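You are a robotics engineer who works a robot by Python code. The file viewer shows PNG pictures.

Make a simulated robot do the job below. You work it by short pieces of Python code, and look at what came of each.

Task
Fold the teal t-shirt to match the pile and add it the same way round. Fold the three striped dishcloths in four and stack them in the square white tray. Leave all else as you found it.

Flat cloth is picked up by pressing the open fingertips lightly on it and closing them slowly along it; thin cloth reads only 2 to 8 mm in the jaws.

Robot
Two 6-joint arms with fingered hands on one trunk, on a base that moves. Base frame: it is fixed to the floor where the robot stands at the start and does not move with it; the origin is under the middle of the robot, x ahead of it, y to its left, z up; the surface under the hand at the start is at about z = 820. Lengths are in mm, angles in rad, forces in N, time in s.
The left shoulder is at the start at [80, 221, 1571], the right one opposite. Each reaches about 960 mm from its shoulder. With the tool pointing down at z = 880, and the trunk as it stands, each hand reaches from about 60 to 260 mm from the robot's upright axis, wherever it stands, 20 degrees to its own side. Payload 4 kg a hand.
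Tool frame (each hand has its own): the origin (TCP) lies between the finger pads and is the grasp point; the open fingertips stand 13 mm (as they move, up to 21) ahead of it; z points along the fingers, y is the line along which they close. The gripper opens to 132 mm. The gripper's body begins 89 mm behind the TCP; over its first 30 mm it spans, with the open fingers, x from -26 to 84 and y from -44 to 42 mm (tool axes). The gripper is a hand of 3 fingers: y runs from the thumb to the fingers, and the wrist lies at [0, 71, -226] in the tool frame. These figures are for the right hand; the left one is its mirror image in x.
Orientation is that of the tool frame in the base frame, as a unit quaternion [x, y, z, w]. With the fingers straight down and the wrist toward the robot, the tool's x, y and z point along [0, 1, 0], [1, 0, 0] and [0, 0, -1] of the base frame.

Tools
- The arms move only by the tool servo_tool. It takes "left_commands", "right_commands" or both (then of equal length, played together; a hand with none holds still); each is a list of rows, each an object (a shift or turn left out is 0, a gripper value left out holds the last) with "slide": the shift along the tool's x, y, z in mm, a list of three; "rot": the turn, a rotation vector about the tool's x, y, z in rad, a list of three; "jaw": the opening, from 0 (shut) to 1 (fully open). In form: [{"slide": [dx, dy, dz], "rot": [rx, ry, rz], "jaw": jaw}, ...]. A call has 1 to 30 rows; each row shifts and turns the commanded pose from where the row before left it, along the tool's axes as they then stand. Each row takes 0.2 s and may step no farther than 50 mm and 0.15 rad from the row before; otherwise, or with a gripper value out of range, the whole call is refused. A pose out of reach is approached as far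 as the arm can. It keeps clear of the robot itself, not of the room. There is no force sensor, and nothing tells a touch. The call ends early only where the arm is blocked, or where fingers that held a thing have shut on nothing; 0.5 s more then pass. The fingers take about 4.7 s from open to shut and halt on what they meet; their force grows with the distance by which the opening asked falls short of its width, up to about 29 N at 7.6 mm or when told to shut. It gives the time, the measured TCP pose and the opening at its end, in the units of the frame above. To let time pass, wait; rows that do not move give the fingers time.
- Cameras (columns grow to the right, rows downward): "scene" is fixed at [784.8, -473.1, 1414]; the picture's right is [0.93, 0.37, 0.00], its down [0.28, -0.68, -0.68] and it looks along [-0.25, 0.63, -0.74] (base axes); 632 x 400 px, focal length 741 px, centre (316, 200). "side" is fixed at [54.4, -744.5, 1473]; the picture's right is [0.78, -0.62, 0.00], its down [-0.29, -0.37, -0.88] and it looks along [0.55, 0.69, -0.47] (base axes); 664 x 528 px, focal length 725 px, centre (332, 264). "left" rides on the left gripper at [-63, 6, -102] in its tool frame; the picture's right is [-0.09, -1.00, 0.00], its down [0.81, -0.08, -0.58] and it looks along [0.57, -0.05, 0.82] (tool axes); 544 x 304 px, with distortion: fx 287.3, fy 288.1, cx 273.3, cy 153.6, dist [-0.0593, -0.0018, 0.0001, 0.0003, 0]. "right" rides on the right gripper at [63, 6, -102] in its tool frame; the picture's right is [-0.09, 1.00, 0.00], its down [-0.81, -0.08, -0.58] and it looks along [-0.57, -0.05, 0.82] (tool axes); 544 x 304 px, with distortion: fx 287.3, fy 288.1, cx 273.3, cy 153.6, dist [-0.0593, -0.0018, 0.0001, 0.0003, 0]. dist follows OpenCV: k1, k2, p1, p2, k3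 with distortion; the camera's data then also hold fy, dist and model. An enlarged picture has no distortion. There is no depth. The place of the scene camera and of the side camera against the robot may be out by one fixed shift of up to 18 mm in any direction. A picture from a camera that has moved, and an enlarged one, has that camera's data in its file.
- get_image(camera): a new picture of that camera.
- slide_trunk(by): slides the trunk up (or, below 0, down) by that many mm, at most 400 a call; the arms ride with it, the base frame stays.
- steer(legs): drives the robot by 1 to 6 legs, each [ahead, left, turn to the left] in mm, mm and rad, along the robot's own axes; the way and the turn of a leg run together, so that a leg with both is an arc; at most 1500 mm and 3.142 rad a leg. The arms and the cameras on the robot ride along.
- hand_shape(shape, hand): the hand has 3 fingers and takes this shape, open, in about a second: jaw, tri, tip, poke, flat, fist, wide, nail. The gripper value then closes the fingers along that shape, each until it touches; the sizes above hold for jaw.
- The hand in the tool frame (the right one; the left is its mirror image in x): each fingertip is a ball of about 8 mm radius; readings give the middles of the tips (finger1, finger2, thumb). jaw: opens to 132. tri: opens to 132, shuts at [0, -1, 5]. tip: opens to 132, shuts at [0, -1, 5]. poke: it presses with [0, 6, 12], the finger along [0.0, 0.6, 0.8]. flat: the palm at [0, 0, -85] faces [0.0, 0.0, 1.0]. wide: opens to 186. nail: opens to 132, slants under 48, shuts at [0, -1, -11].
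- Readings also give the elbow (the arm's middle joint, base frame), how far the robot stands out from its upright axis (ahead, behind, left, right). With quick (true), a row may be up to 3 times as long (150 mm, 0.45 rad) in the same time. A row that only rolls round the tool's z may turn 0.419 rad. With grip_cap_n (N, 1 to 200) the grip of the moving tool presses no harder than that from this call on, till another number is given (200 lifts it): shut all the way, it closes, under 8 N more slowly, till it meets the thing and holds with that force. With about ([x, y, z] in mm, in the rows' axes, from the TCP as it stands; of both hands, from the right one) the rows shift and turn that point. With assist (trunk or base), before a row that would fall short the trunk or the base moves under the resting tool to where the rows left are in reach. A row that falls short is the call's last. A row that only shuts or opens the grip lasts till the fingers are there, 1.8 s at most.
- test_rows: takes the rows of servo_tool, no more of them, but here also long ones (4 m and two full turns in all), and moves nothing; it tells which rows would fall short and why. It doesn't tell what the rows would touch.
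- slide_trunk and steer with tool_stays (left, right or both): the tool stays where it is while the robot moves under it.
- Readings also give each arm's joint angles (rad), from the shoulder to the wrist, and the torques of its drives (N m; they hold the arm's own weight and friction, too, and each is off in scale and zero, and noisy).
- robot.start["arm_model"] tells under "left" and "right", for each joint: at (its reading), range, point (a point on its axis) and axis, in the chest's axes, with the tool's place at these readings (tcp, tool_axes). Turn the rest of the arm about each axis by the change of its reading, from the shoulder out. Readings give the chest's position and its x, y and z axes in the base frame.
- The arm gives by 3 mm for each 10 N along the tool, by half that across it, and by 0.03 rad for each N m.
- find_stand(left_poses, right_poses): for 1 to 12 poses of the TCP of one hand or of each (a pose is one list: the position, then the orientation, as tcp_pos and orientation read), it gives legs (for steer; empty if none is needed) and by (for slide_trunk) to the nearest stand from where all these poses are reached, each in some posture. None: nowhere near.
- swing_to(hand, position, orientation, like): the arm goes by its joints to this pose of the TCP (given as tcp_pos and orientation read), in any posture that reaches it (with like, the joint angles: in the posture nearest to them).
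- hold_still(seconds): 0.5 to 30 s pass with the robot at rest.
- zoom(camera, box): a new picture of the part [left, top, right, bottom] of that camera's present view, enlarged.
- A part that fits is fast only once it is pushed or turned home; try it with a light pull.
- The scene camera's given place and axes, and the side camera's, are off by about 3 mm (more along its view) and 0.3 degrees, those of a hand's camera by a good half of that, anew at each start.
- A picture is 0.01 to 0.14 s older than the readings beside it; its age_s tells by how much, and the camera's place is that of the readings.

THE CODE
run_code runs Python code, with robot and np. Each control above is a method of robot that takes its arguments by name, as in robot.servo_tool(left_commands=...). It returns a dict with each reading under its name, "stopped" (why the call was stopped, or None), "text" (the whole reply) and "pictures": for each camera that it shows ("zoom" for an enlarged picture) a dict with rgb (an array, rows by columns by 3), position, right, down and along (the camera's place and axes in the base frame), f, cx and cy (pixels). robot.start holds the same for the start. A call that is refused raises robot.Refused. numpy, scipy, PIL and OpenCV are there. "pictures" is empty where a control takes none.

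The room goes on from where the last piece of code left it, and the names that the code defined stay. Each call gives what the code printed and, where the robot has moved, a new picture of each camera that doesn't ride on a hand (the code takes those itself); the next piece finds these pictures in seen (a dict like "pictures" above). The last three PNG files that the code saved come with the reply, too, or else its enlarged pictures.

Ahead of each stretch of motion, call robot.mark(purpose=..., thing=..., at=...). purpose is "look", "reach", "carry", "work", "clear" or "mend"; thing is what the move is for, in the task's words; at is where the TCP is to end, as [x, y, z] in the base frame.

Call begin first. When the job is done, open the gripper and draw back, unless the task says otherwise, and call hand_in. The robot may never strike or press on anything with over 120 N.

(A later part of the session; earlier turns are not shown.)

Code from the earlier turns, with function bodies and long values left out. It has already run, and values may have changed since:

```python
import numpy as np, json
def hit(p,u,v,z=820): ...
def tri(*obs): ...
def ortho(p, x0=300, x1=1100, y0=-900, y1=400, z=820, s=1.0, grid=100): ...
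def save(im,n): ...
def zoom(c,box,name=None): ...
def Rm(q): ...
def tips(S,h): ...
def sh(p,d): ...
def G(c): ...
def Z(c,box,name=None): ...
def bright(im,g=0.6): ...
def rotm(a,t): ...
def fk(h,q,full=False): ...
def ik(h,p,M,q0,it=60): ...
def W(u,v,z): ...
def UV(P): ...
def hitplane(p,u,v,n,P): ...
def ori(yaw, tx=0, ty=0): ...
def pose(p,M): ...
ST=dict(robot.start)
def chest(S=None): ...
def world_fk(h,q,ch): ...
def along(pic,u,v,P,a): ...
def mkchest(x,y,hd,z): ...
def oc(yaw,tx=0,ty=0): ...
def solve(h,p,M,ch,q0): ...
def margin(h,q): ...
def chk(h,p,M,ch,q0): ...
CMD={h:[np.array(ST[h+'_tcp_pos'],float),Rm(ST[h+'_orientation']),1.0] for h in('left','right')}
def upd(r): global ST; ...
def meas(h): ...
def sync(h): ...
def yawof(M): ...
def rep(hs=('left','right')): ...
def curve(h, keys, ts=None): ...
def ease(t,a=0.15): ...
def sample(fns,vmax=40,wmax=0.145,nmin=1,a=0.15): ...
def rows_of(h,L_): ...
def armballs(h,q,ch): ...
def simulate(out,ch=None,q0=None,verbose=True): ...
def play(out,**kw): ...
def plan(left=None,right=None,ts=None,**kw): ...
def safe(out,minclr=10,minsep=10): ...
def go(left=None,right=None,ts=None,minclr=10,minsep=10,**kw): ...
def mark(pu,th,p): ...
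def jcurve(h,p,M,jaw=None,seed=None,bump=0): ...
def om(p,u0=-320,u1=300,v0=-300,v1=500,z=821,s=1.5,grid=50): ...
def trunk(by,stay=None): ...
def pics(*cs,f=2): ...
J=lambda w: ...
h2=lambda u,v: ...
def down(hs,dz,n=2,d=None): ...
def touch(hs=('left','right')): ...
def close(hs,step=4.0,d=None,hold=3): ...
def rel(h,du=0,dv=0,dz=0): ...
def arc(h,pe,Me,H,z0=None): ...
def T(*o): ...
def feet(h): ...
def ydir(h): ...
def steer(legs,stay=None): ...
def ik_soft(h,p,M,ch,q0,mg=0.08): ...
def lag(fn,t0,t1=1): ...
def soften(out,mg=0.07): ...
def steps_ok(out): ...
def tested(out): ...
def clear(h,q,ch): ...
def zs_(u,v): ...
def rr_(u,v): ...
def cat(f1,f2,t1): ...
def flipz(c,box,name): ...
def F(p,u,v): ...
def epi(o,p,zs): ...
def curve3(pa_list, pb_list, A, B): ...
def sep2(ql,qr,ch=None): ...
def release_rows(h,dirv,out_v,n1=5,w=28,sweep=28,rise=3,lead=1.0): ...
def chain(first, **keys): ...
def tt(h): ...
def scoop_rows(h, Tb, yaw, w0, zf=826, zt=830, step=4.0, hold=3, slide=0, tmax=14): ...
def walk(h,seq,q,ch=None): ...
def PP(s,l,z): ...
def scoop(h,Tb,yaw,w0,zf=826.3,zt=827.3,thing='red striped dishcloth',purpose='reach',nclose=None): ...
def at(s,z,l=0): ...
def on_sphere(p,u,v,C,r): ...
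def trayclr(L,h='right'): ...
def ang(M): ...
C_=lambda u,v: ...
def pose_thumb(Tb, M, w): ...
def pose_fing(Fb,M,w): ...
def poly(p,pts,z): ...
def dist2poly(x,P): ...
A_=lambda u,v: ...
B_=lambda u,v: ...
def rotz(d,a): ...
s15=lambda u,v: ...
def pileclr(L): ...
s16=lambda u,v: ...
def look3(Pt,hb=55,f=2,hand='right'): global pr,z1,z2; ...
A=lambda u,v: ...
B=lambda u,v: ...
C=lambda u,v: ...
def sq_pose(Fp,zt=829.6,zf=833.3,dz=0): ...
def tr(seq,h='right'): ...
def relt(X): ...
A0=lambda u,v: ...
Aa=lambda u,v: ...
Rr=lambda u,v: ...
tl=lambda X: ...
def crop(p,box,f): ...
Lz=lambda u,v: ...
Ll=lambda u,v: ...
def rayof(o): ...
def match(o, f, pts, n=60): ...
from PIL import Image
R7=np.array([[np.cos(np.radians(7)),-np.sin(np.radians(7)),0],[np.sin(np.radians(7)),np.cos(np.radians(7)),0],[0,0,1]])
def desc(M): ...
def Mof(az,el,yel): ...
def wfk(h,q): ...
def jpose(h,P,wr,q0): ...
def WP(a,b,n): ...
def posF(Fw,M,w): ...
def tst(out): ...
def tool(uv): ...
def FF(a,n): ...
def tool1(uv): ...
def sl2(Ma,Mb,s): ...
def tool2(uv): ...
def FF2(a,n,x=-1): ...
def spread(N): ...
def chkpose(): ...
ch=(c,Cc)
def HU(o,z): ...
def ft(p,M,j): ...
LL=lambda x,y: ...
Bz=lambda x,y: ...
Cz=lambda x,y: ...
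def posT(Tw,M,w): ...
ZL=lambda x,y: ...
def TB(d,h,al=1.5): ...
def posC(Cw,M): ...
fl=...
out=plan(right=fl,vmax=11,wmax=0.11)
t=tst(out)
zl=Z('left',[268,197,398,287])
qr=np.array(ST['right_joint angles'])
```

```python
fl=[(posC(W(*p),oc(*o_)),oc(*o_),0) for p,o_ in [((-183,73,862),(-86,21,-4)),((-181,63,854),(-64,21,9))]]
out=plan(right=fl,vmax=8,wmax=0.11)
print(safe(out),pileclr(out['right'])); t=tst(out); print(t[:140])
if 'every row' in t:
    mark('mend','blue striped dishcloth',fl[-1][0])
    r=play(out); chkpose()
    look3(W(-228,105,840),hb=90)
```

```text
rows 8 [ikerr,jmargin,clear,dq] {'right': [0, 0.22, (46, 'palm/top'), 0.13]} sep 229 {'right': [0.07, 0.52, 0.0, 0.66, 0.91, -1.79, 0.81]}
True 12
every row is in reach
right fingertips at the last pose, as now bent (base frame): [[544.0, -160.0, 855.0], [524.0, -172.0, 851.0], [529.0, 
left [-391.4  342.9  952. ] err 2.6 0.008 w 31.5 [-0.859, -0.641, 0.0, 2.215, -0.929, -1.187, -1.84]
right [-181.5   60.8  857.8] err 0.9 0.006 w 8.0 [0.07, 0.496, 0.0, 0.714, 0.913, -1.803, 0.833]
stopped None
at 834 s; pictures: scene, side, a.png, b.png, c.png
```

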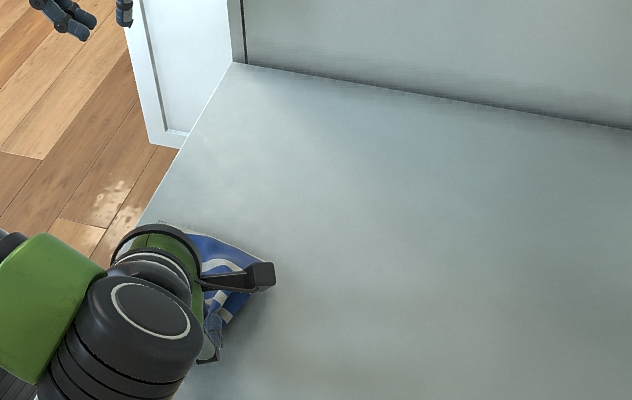

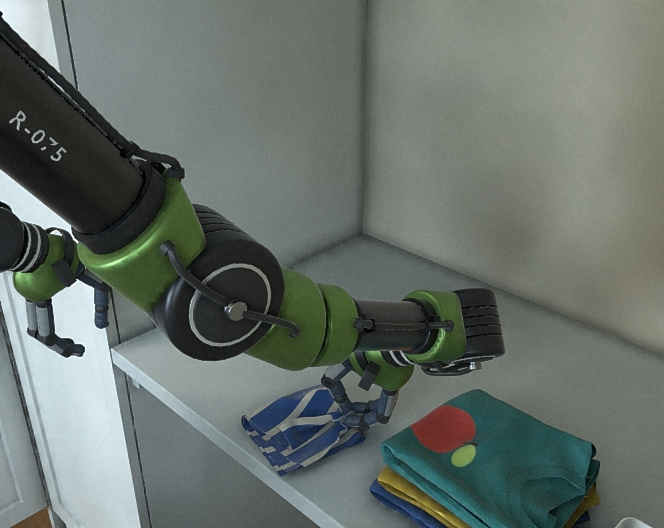

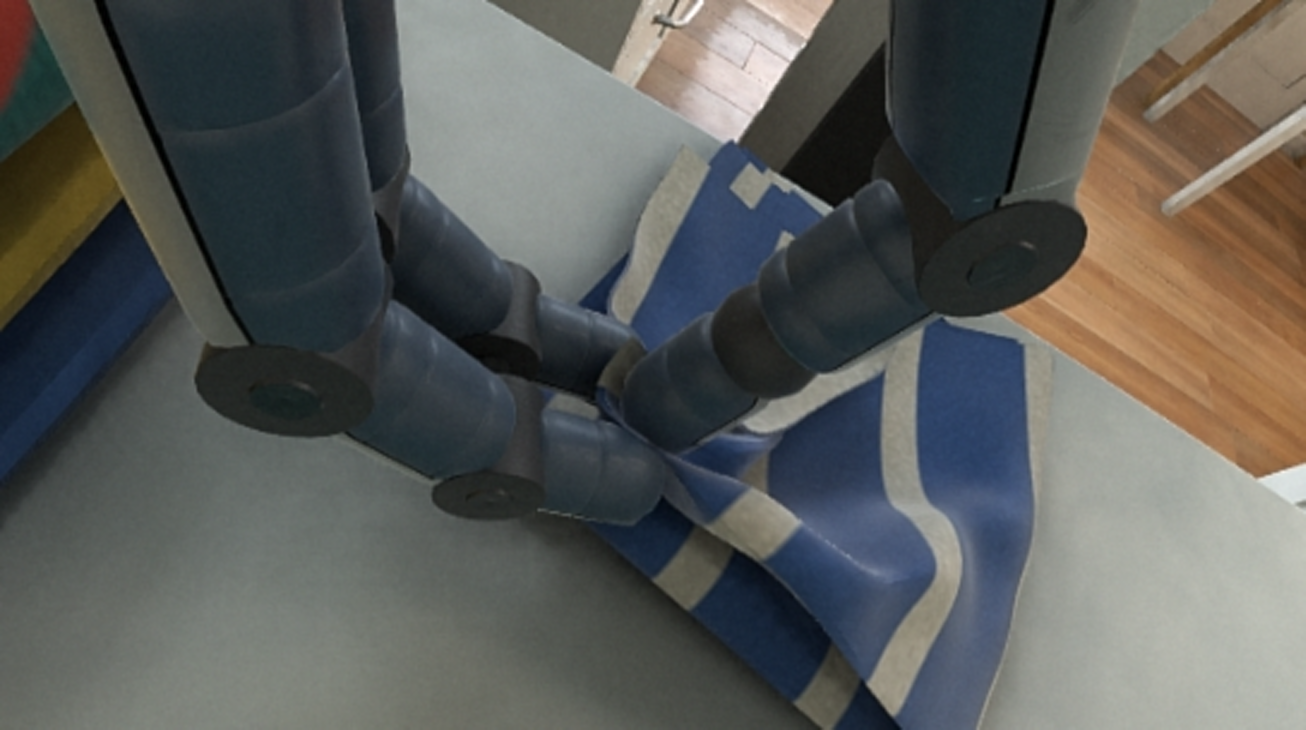

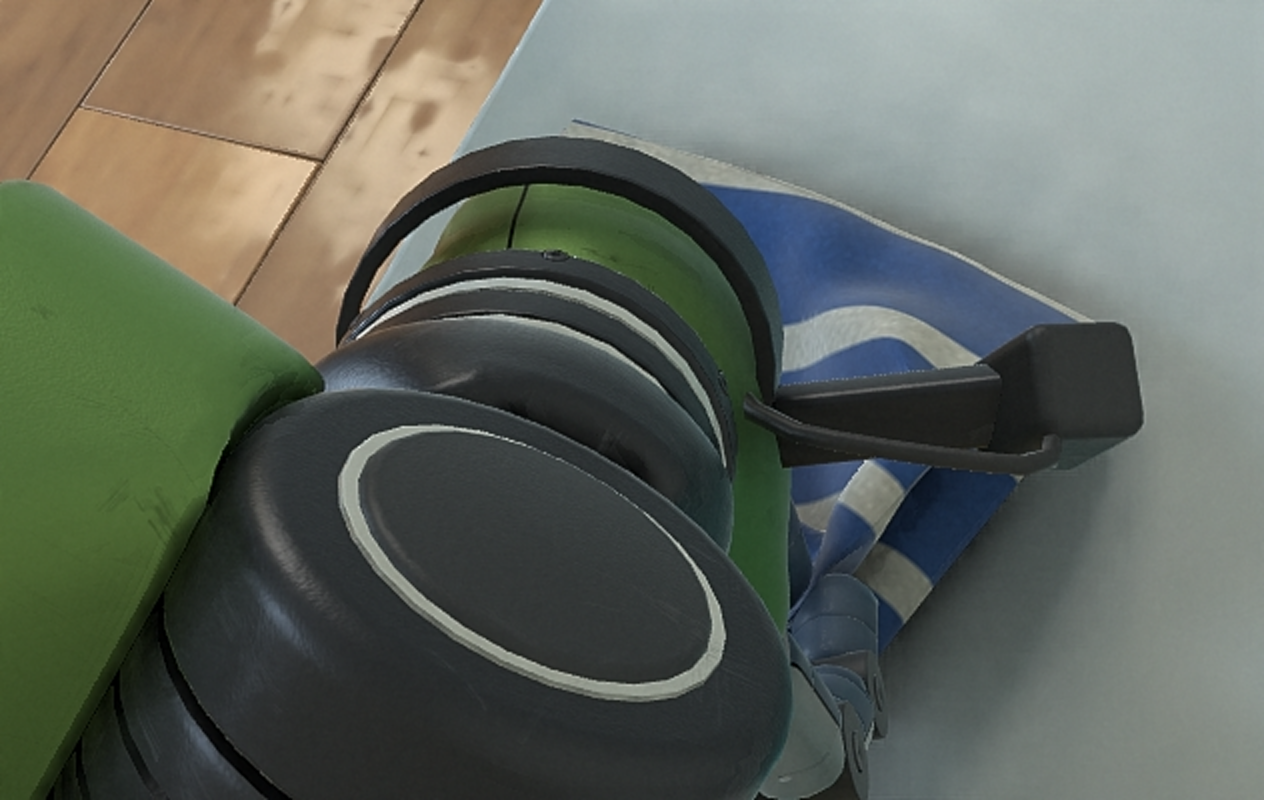

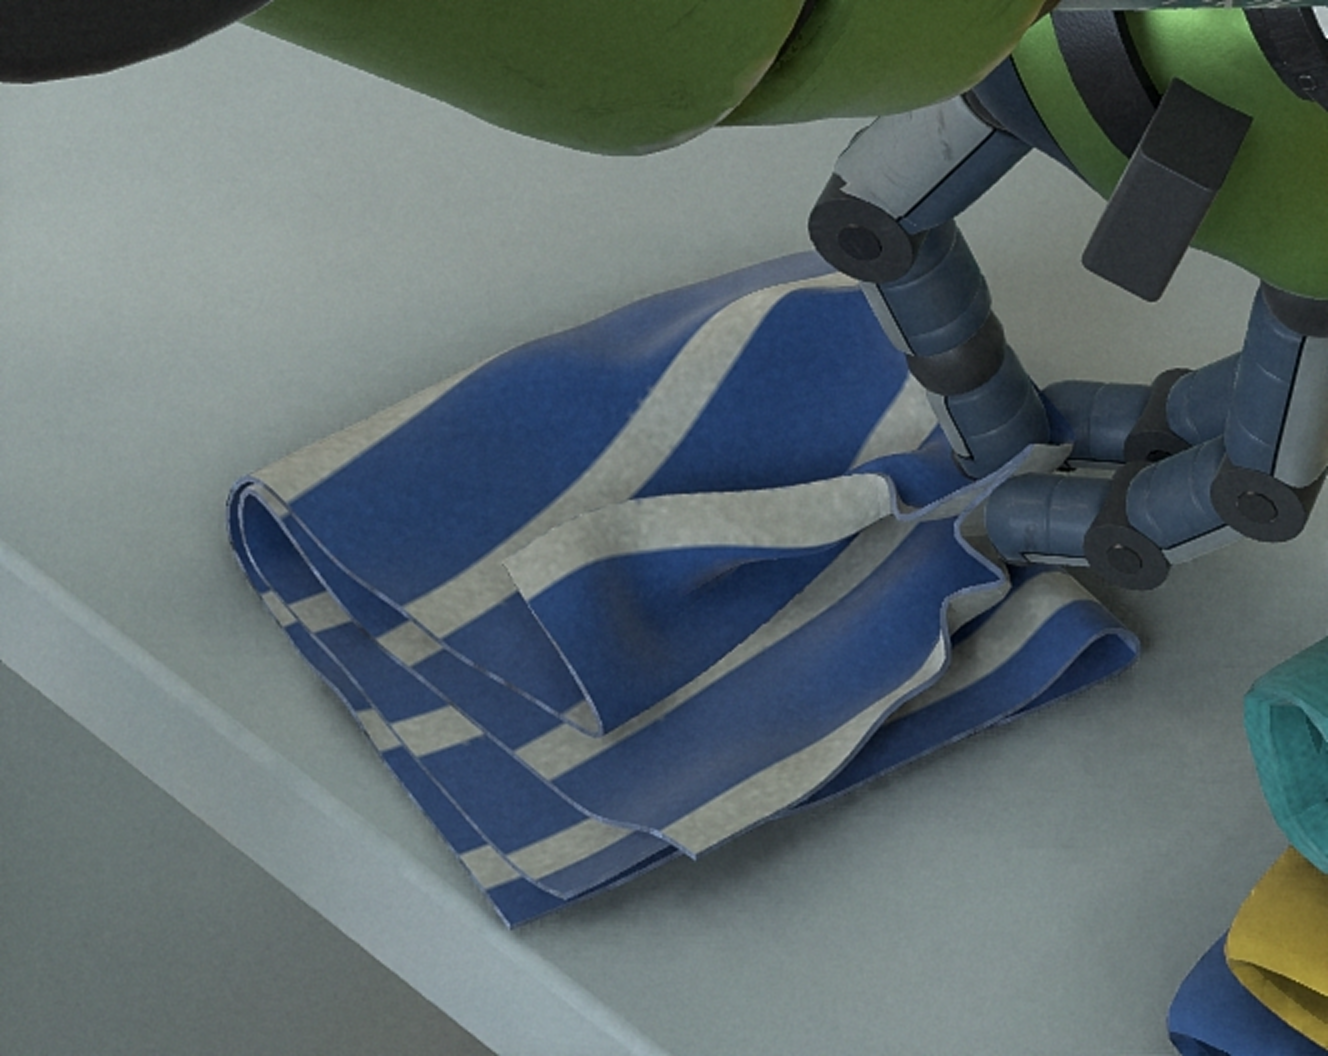

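```python
pl=G('left'); zl=Z('left',[268,200,398,292])
Image.fromarray(zl['rgb']).resize((zl['rgb'].shape[1]*2,zl['rgb'].shape[0]*2),Image.LANCZOS).save('b.png')
print('NR1',HU(C(510,928),822),'NR2',T(A(729,141),C(565,897)),'NR3',T(A(684,145),C(695,857)))
print('FR',HU(C(1140,648),825))
print('NL',T(B(572,121),C(246,479)))
print('b5 far',HU(A(815,712),826),'b6 far',HU(A(673,594),826))
print('b3 top far',T(A(897,724),B(990,366)) , 'b2 top',T(A(766,561),B(880,530)))
```

```text
NR1 [-302.3   66.3  822. ] NR2 (array([-294.3,   60.7,  827.2]), [0.2, 0.2]) NR3 (array([-275.8,   48.4,  832.1]), [0.1, 0.1])
FR [-177.6   34.7  825. ]
NL (array([-271.2,  172.8,  838.5]), [0.5, 0.5])
b5 far [-152.8  124.5  826. ] b6 far [-162.5   87.1  826. ]
b3 top far (array([-136.7,   79.4,  912.2]), [3.7, 3.7]) b2 top (array([-184.2,  112.8,  806. ]), [2.9, 2.9])
at 837 s; pictures: b.png
```

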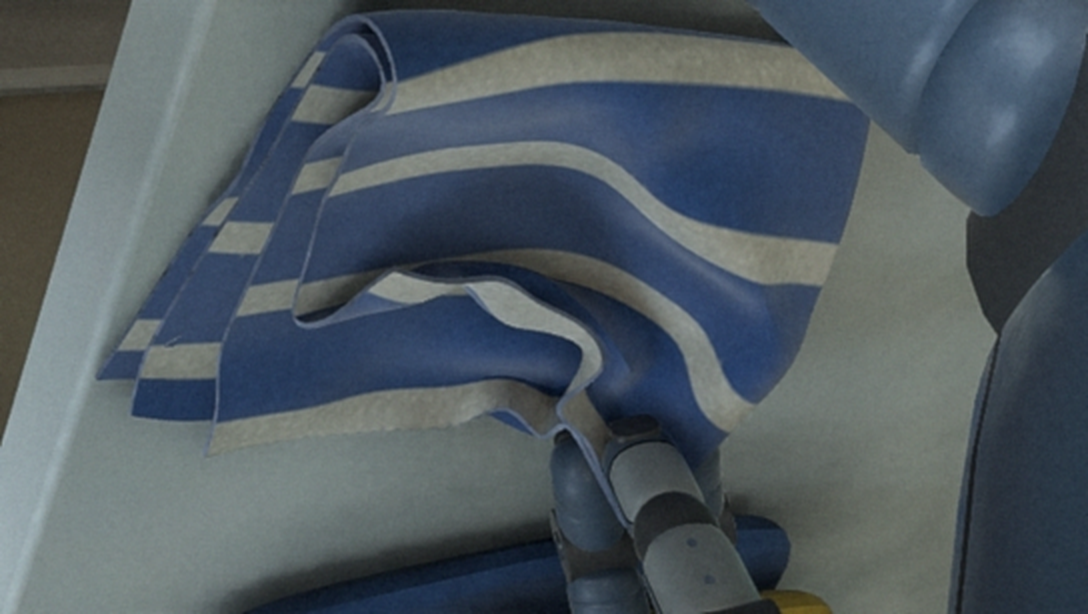

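```python
h3=[(208,456),(270,446),(350,437),(430,428),(470,420),(497,408),(515,413),(535,432),(548,435),(560,425),(575,432),(600,470),(628,527)]
for c_ in [(695,857),(760,825),(820,785),(860,745),(900,705),(935,675),(946,650),(942,610),(960,590),(1005,578),(975,550),(958,528),(975,500),(1032,448)]:
    m=match(C(*c_),ZL,h3); print('L3',c_,m[0],m[1],m[2])
h4=[(393,270),(430,280),(470,281),(500,277),(545,300),(585,330),(602,360),(590,385),(565,400),(560,415),(580,435)]
for c_ in [(503,563),(560,522),(620,500),(700,492),(800,484),(880,474),(897,515)]:
    m=match(C(*c_),ZL,h4); print('L4',c_,m[0],m[1],m[2])
print('kink',T(C(600,736),ZL(297,320)))
print('b3 L4 near',T(C(405,608),ZL(343,173)),T(C(440,638),ZL(328,197)))
print('b3 L3 near',T(C(378,638),ZL(305,165)),T(C(412,665),ZL(292,193)))
print('b5 L2 near',T(C(290,605),ZL(305,87)),T(C(318,631),ZL(292,122)))
print('b3 far',T(ZL(838,245),B(1010,370)), HU(ZL(838,245),843),HU(ZL(822,286),843),'b2 far',HU(ZL(755,403),850),HU(ZL(727,437),850))
print([np.round(UV(CMD['right'][0]+CMD['right'][1]@np.array(p)),1) for p in ST['right_fingertips']])
```

```text
L3 (695, 857) 0.6 [-275.5   48.3  832.2] [208. 456.]
L3 (760, 825) 0.0 [-261.9   46.7  831.1] [259.49 447.69]
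L3 (820, 785) 0.0 [-247.6   46.3  831. ] [316.1  440.81]
L3 (860, 745) 0.2 [-236.7   47.5  832.1] [362.2  435.63]
L3 (900, 705) 0.0 [-225.3   48.8  833.2] [409.66 430.29]
L3 (935, 675) 0.0 [-215.6   49.5  833.5] [448.31 424.34]
L3 (946, 650) 0.0 [-210.3   51.9  834.4] [472.75 418.78]
L3 (942, 610) 0.0 [-205.3   57.8  836.9] [504.32 410.03]
L3 (960, 590) 0.0 [-201.4   57.1  839.7] [522.8  420.41]
L3 (1005, 578) 0.0 [-194.7   52.4  841. ] [544.47 434.19]
L3 (975, 550) 0.0 [-195.4   59.3  843.9] [556.75 427.71]
L3 (958, 528) 0.0 [-195.7   63.2  846.8] [567.37 428.44]
L3 (975, 500) 0.0 [-192.7   61.9  852.2] [587.71 451.32]
L3 (1032, 448) 0.0 [-186.6   53.7  865.3] [625.63 522.17]
L4 (503, 563) 0.0 [-255.3  119.6  841.2] [394.25 270.34]
L4 (560, 522) 0.0 [-242.7  118.2  844. ] [453.05 280.58]
L4 (620, 500) 0.0 [-230.   115.8  842.9] [501.53 277.78]
L4 (700, 492) 0.0 [-217.8  107.4  842.5] [538.14 296.49]
L4 (800, 484) 0.0 [-203.5   95.9  842.5] [577.54 324.41]
L4 (880, 474) 0.0 [-202.6   76.1  855.9] [578.31 433.31]
L4 (897, 515) 0.0 [-192.1   82.1  836.6] [588.46 336.1 ]
kink (array([-262.4,   86.4,  826.7]), [0.4, 0.4])
b3 L4 near (array([-266.2,  134.8,  828.3]), [0.0, 0.0]) (array([-266. ,  125.7,  826.6]), [0.1, 0.1])
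b3 L3 near (array([-273.2,  134.7,  825.4]), [0.2, 0.2]) (array([-273.2,  125.4,  824.7]), [0.3, 0.3])
b5 L2 near (array([-277.6,  154.7,  823.3]), [0.7, 0.7]) (array([-278.3,  145.5,  823.6]), [0.3, 0.3])
b3 far (array([-155. ,  125.2,  850.7]), [0.7, 0.7]) [-143.4  114.6  843. ] [-140.5  100.   843. ] b2 far [-148.4   68.1  850. ] [-150.4   55.4  850. ]
[array([-167.4,   61.8,  854.7]), array([-189. ,   52.2,  851.1]), array([-183.1,   65.4,  859.9])]
at 837 s; pictures: none, as the robot has not moved
```

```python
P_,M_=CMD['right'][0].copy(),CMD['right'][1].copy()
Fw=P_+M_@np.array([0,4+8,5])
print(UV(Fw))
seq=[(posF(Fw+np.array([0,0,dz]),M_,w),M_,J(w)) for w,dz in [(13,-1),(18,-3),(23,-5),(28,-7),(32,-8)]]
o={'right':seq}; print(safe(o),pileclr(seq)); t=tst(o); print(t[:60])
if 'every row' in t:
    mark('mend','blue striped dishcloth',seq[-1][0])
    r=play(o); chkpose()
    look3(W(-228,105,840),hb=90)
    pl=G('left'); zl=Z('left',[268,200,398,292])
    Image.fromarray(zl['rgb']).resize((zl['rgb'].shape[1]*2,zl['rgb'].shape[0]*2),Image.LANCZOS).save('b.png')
```

```text
[-176.1   53.1  849.2]
rows 5 [ikerr,jmargin,clear,dq] {'right': [0, 0.22, (89, 'wrist/top'), 0.04]} sep 235 {'right': [0.05, 0.5, 0.0, 0.69, 0.92, -1.78, 0.83]}
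True 9
every row is in reach
right fingertips at the last pose, as 
left [-391.5  343.   952. ] err 2.5 0.008 w 31.5 [-0.859, -0.641, 0.0, 2.215, -0.929, -1.187, -1.84]
right [-186.4   70.6  854.1] err 0.9 0.004 w 32.0 [0.052, 0.475, 0.0, 0.737, 0.922, -1.792, 0.843]
stopped None
at 842 s; pictures: scene, side, a.png, c.png, b.png
```

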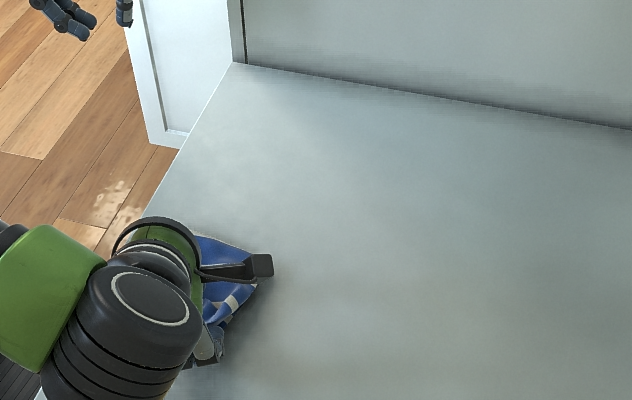

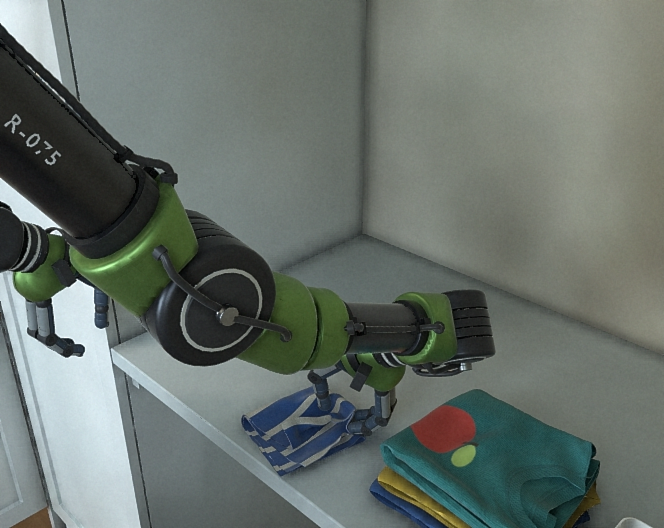

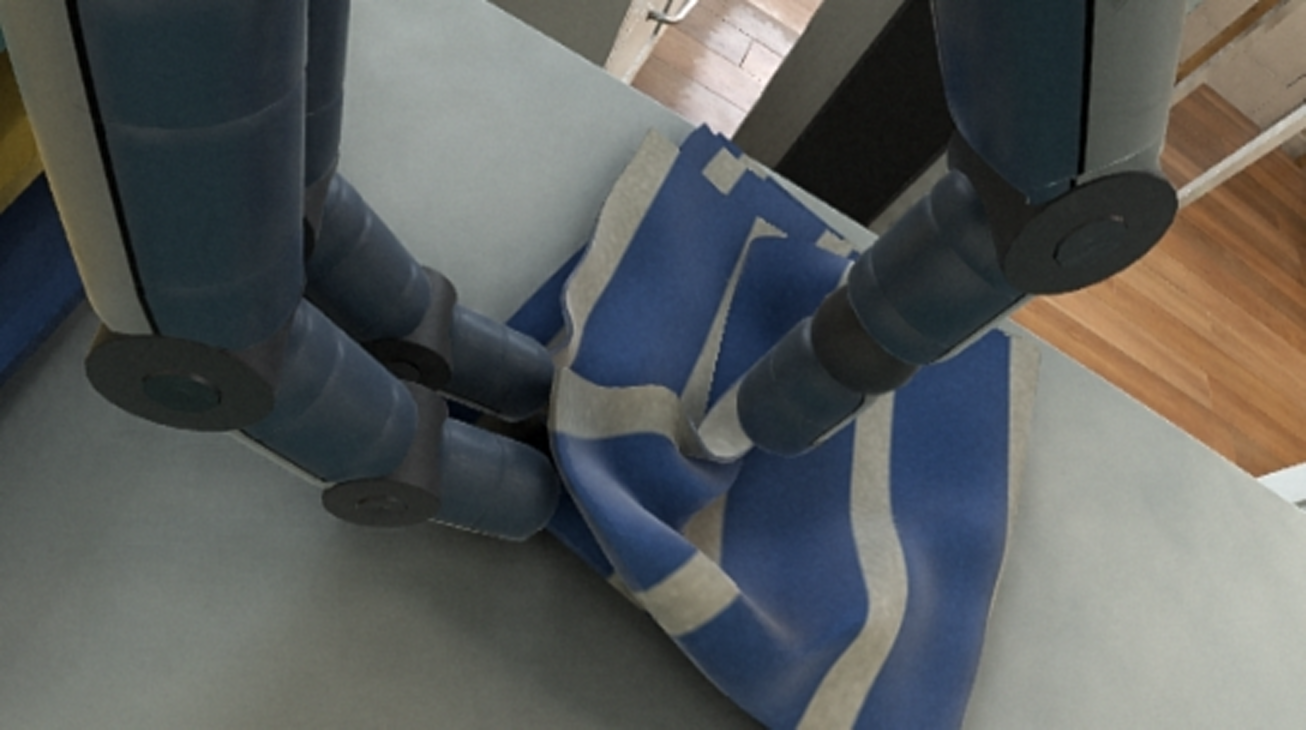

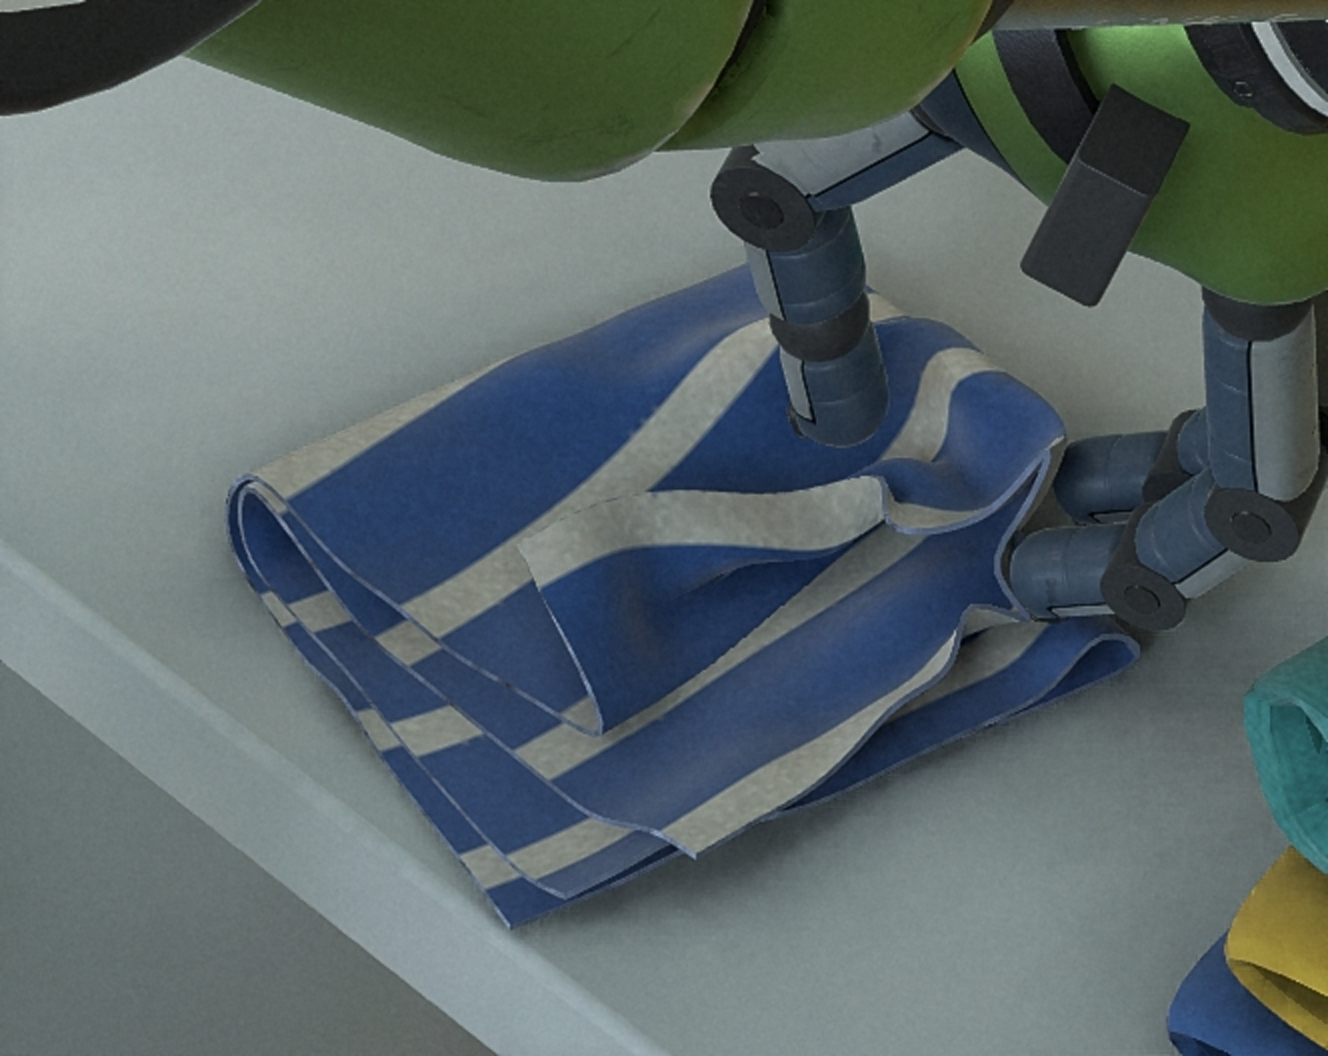

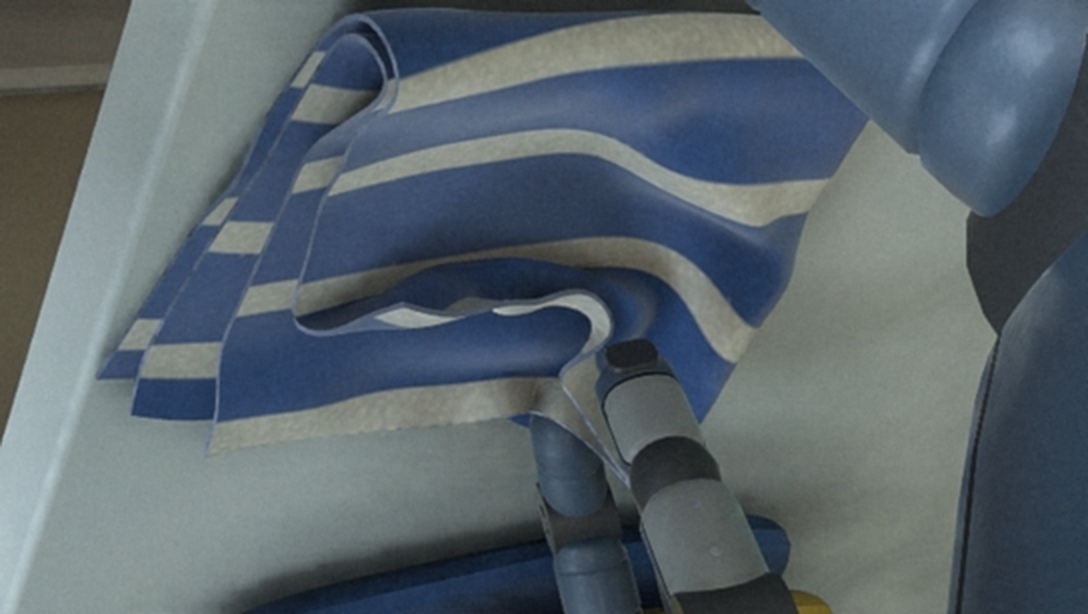

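```python
ks=[((-176,49,841),(-63,20,9),32),((-176,43,841.5),(-62,18,8),31),((-176.5,37,843),(-62,16,7),30),((-177,32,847),(-63,14,6),30),((-178,29,857),(-65,12,5),30),((-182,27,876),(-70,10,4),30),((-190,22,898),(-77,10,2),30),((-200,14,918),(-85,10,0),30),((-207,8,930),(-91,10,0),30)]
seq=[(posF(W(*p),oc(*o_),w),oc(*o_),J(w)) for p,o_,w in ks]
for e in seq: print(ft(*e),pileclr([e]))
o={'right':seq}; print(safe(o)); t=tst(o); print(t[:60])
if 'every row' in t and pileclr(seq)>-4:
    mark('clear','blue striped dishcloth',seq[-1][0])
    r=play(o); chkpose()
    look3(W(-228,105,840),hb=90)
```

```text
(array([-176.,   49.,  841.]), array([-196.5,   88.8,  858.3])) 7
(array([-176. ,   43. ,  841.5]), array([-197. ,   82.1,  857. ])) 3
(array([-176.5,   37. ,  843. ]), array([-197.2,   75.7,  856.6])) -2
(array([-177.,   32.,  847.]), array([-197.2,   71.5,  859.1])) -6
(array([-178.,   29.,  857.]), array([-197. ,   69.6,  867.5])) -1
(array([-182.,   27.,  876.]), array([-197.5,   69.4,  885. ])) 10
(array([-190.,   22.,  898.]), array([-200.2,   66. ,  907. ])) 18
(array([-200.,   14.,  918.]), array([-203.9,   59. ,  927. ])) 34
(array([-207.,    8.,  930.]), array([-206.2,   53.1,  939. ])) 45
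rows 9 [ikerr,jmargin,clear,dq] {'right': [0, 0.19, (91, 'wrist/top'), 0.17]} sep 212 {'right': [0.08, 0.22, 0.0, 1.45, 0.88, -1.78, 1.53]}
True
every row is in reach
right fingertips at the last pose, as
at 842 s; pictures: scene, side
```

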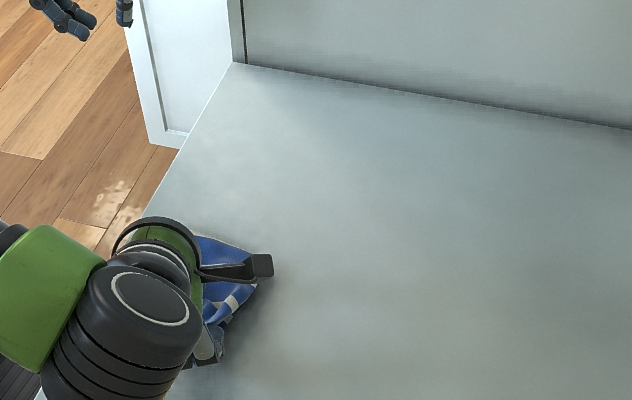

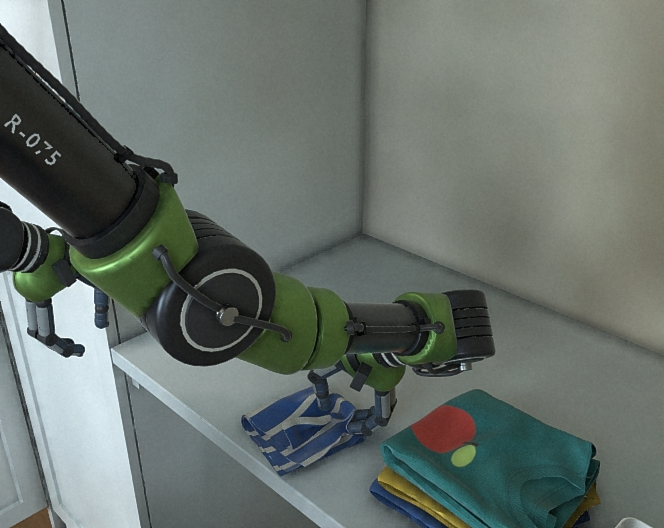

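```python
mark('clear','blue striped dishcloth',seq[5][0])
r=play({'right':seq[:6]}); chkpose()
look3(W(-228,105,840),hb=90)
pl=G('left'); zl=Z('left',[268,200,398,292])
Image.fromarray(zl['rgb']).resize((zl['rgb'].shape[1]*2,zl['rgb'].shape[0]*2),Image.LANCZOS).save('b.png')
```

```text
left [-391.5  343.   952. ] err 2.5 0.008 w 31.5 [-0.857, -0.639, 0.0, 2.213, -0.927, -1.187, -1.841]
right [-190.2   46.7  884.7] err 0.8 0.001 w 30.7 [0.026, 0.339, 0.0, 1.127, 0.806, -1.824, 1.114]
stopped None
at 844 s; pictures: scene, side, a.png, c.png, b.png
```

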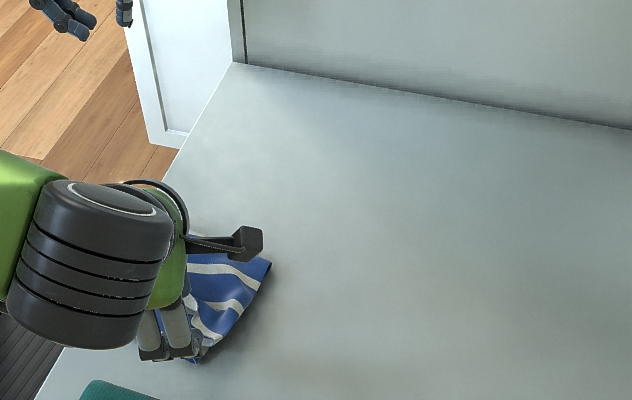

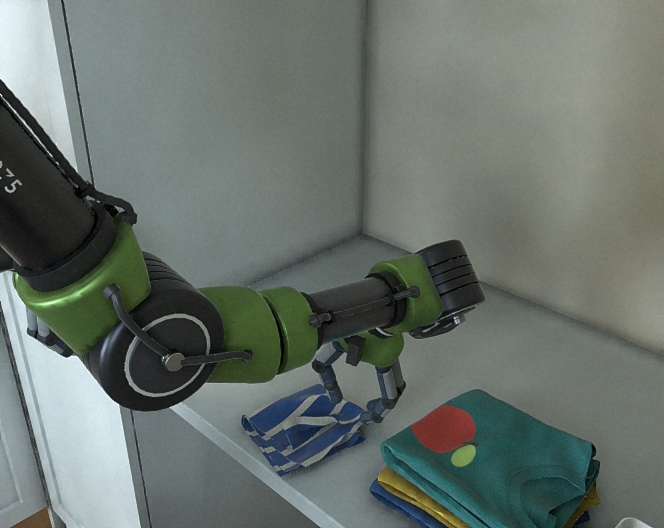

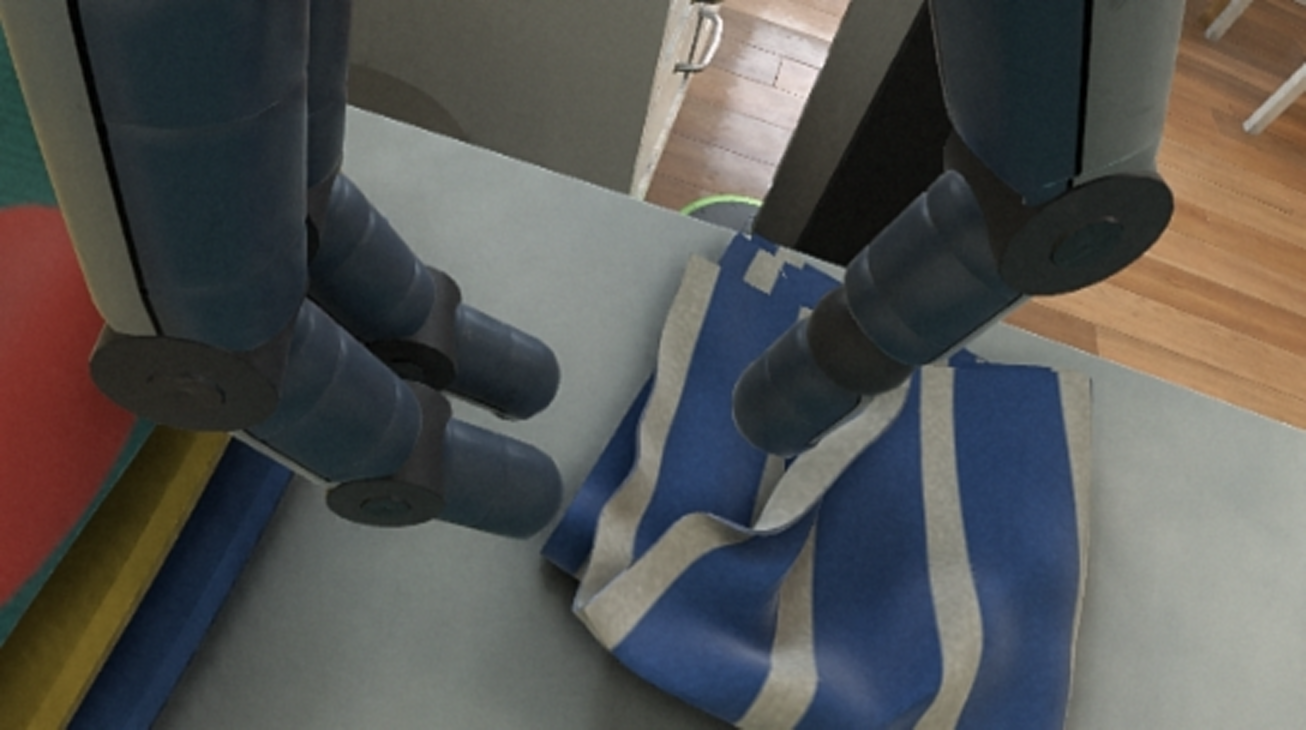

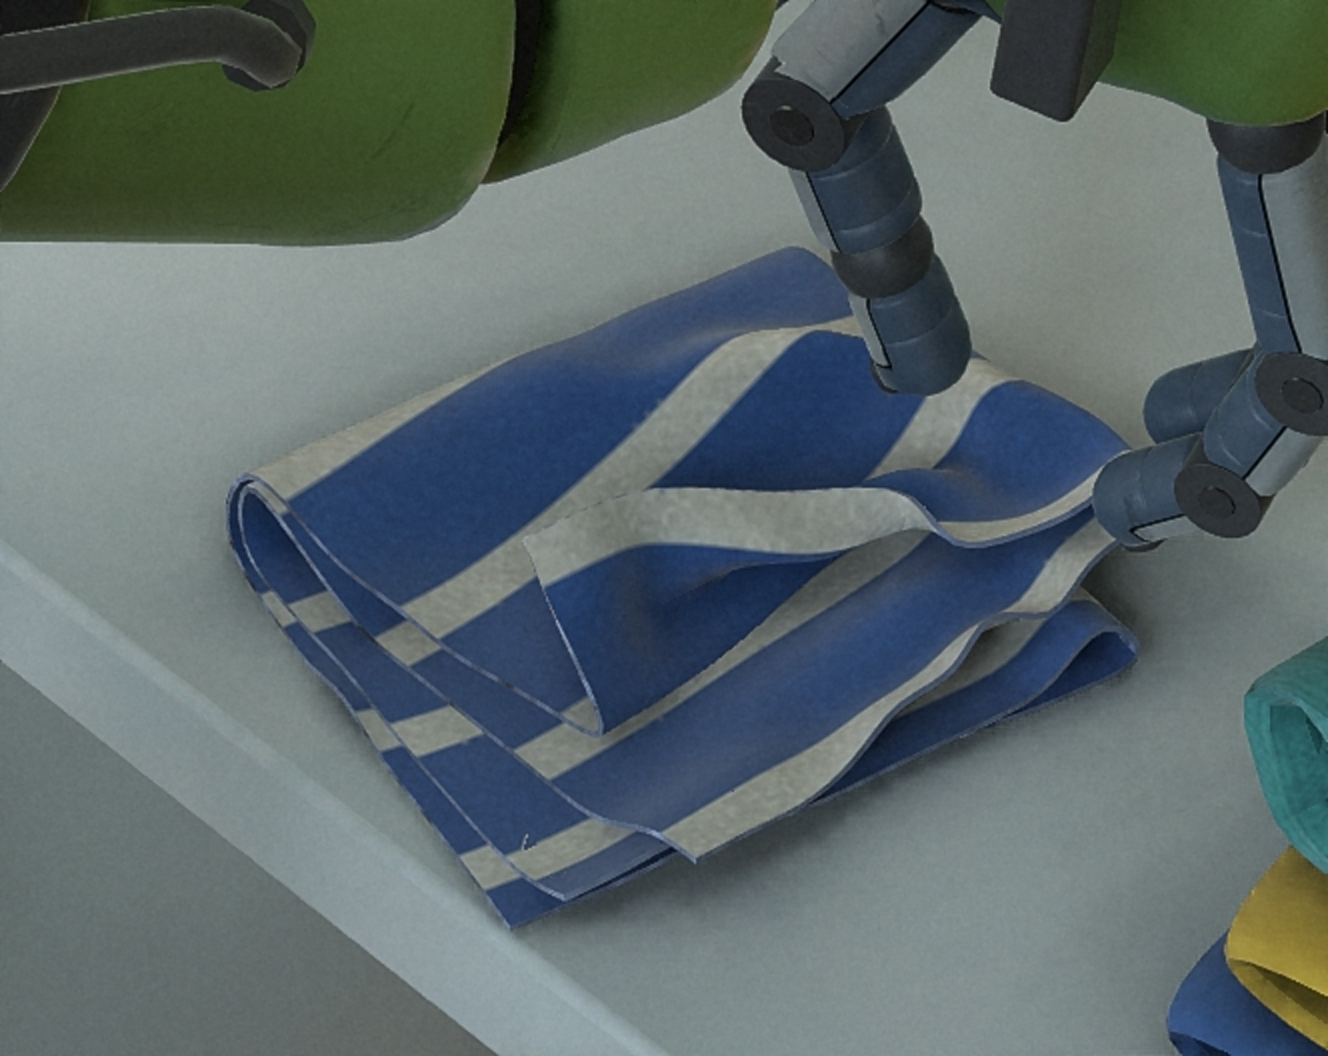

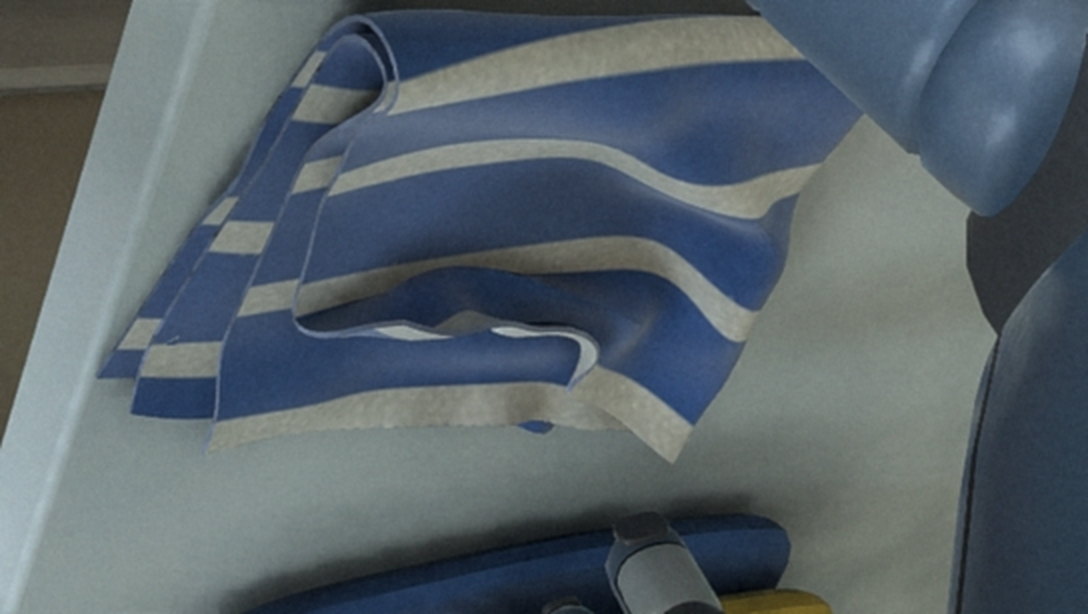

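```python
h4=[(372,324),(410,322),(440,327),(470,312),(500,320),(545,324),(585,334),(599,355),(590,375),(568,387),(620,420),(674,462)]
for c_ in [(522,540),(580,508),(650,489),(730,488),(800,490),(880,487),(915,505),(940,535),(970,547),(1040,530),(1090,497)]:
    m=match(C(*c_),ZL,h4); print('L4',c_,m[0],m[1],m[2])
hA=[(912,378),(900,412),(870,443),(840,470),(815,505),(780,530),(755,530),(715,513),(690,517),(640,557),(585,603)]
for c_ in [(522,540),(580,508),(650,489),(730,488),(800,490),(880,487)]:
    m=match(C(*c_),A,hA); print('L4 A',c_,m[0],m[1],m[2])
print('far corner',T(A(575,606),ZL(674,462)),'FR',T(A(541,553),C(1138,655)))
print('kink',T(C(600,736),ZL(297,320)))
print('NR3',T(A(692,253),C(697,862),ZL(208,452)))
h3=[(692,253),(672,300),(658,355),(650,400),(638,435),(637,462),(615,495),(596,530),(590,570),(575,600)]
for c_ in [(760,830),(820,795),(860,750),(900,705),(950,670),(980,628),(1050,612)]:
    m=match(C(*c_),A,h3); print('L3',c_,m[0],m[1],m[2])
```

```text
L4 (522, 540) 0.0 [-255.2  114.3  849.7] [403.56 322.34]
L4 (580, 508) 0.0 [-241.9  113.5  849.4] [460.85 316.58]
L4 (650, 489) 0.0 [-228.7  109.1  848.6] [508.39 320.75]
L4 (730, 488) 0.0 [-215.7  101.7  845.4] [544.24 323.93]
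L4 (800, 490) 0.0 [-204.9   94.4  842.9] [570.76 330.44]
L4 (880, 487) 0.0 [-194.    84.6  842.8] [597.81 353.22]
L4 (915, 505) 0.0 [-190.1   79.4  839.3] [597.34 352.51]
L4 (940, 535) 0.0 [-187.6   75.4  833.1] [588.56 339.34]
L4 (970, 547) 0.0 [-184.2   71.1  830.8] [589.98 341.47]
L4 (1040, 530) 0.2 [-180.    57.6  840.2] [604.14 409.93]
L4 (1090, 497) 0.0 [-171.3   53.3  845.3] [640.14 435.66]
L4 A (522, 540) 4.4 [-249.1  119.1  841.2] [912. 378.]
L4 A (580, 508) 1.0 [-241.7  113.2  849.1] [912. 378.]
L4 A (650, 489) 0.0 [-228.6  109.2  848.5] [895.93 416.2 ]
L4 A (730, 488) 0.0 [-216.2  101.2  846. ] [858.31 453.53]
L4 A (800, 490) 0.0 [-204.5   94.9  842.3] [822.63 494.32]
L4 A (880, 487) 0.0 [-192.8   85.9  841.3] [778.31 530.  ]
far corner (array([-161. ,   46.2,  849.1]), [0.1, 0.1]) FR (array([-176.8,   35.4,  822.4]), [0.4, 0.4])
kink (array([-262.5,   86.3,  826.7]), [0.4, 0.4])
NR3 (array([-275.3,   48.4,  831.2]), [0.3, 0.5, 0.4])
L3 (760, 830) 0.0 [-261.3   47.4  829.1] [676.41 289.64]
L3 (820, 795) 0.0 [-246.5   47.5  827.2] [663.93 331.69]
L3 (860, 750) 0.0 [-236.4   47.8  830.8] [658.47 353.14]
L3 (900, 705) 0.0 [-225.7   48.5  833.7] [653.53 380.17]
L3 (950, 670) 0.0 [-212.5   48.9  833.2] [641.86 423.73]
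L3 (980, 628) 0.0 [-204.6   49.1  837.8] [637.69 443.24]
L3 (1050, 612) 0.0 [-188.6   46.9  832.8] [607.92 508.05]
at 844 s; pictures: none, as the robot has not moved
```

```python
Mt=oc(-96,0,0)
Rq=[(posT(W(-226,108,884),oc(-86,4,1),36),oc(-86,4,1),J(36)),(posT(W(-242,129,862),Mt,38),Mt,J(38)),(posT(W(-243,129,843),Mt,38),Mt,J(38))]
o1=plan(right=Rq,vmax=16)['right']
ks=[(126,839.5,38),(118,839.5,38),(110,842,37),(101,847,36),(91,851,34),(81,850,32),(73,845,29),(68,840,26)]
seq=o1+[(posT(W(-243,v_,z_),Mt,w_),Mt,J(w_)) for v_,z_,w_ in ks]
o={'right':seq}; print(safe(o),pileclr(seq)); t=tst(o); print(t[:60])
print(ft(*seq[-1]))
if 'every row' in t and pileclr(seq)>-4:
    mark('mend','blue striped dishcloth',seq[-1][0])
    r=play(o); chkpose()
    look3(W(-235,95,835),hb=80)
```

```text
rows 17 [ikerr,jmargin,clear,dq] {'right': [0, 0.21, (100, 'cam/top'), 0.09]} sep 191 {'right': [-0.03, 0.1, 0.0, 1.37, 0.7, -1.49, 1.52]}
True 1
every row is in reach
right fingertips at the last pose, as 
(array([-247.4,   26.2,  839. ]), array([-243.,   68.,  840.]))
left [-391.4  343.   951.9] err 2.5 0.007 w 31.5 [-0.855, -0.639, 0.0, 2.213, -0.927, -1.185, -1.843]
right [-246.1   46.8  843.5] err 1.1 0.002 w 26.5 [-0.035, 0.087, 0.0, 1.391, 0.698, -1.489, 1.524]
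stopped None
at 848 s; pictures: scene, side, a.png, b.png, c.png
```

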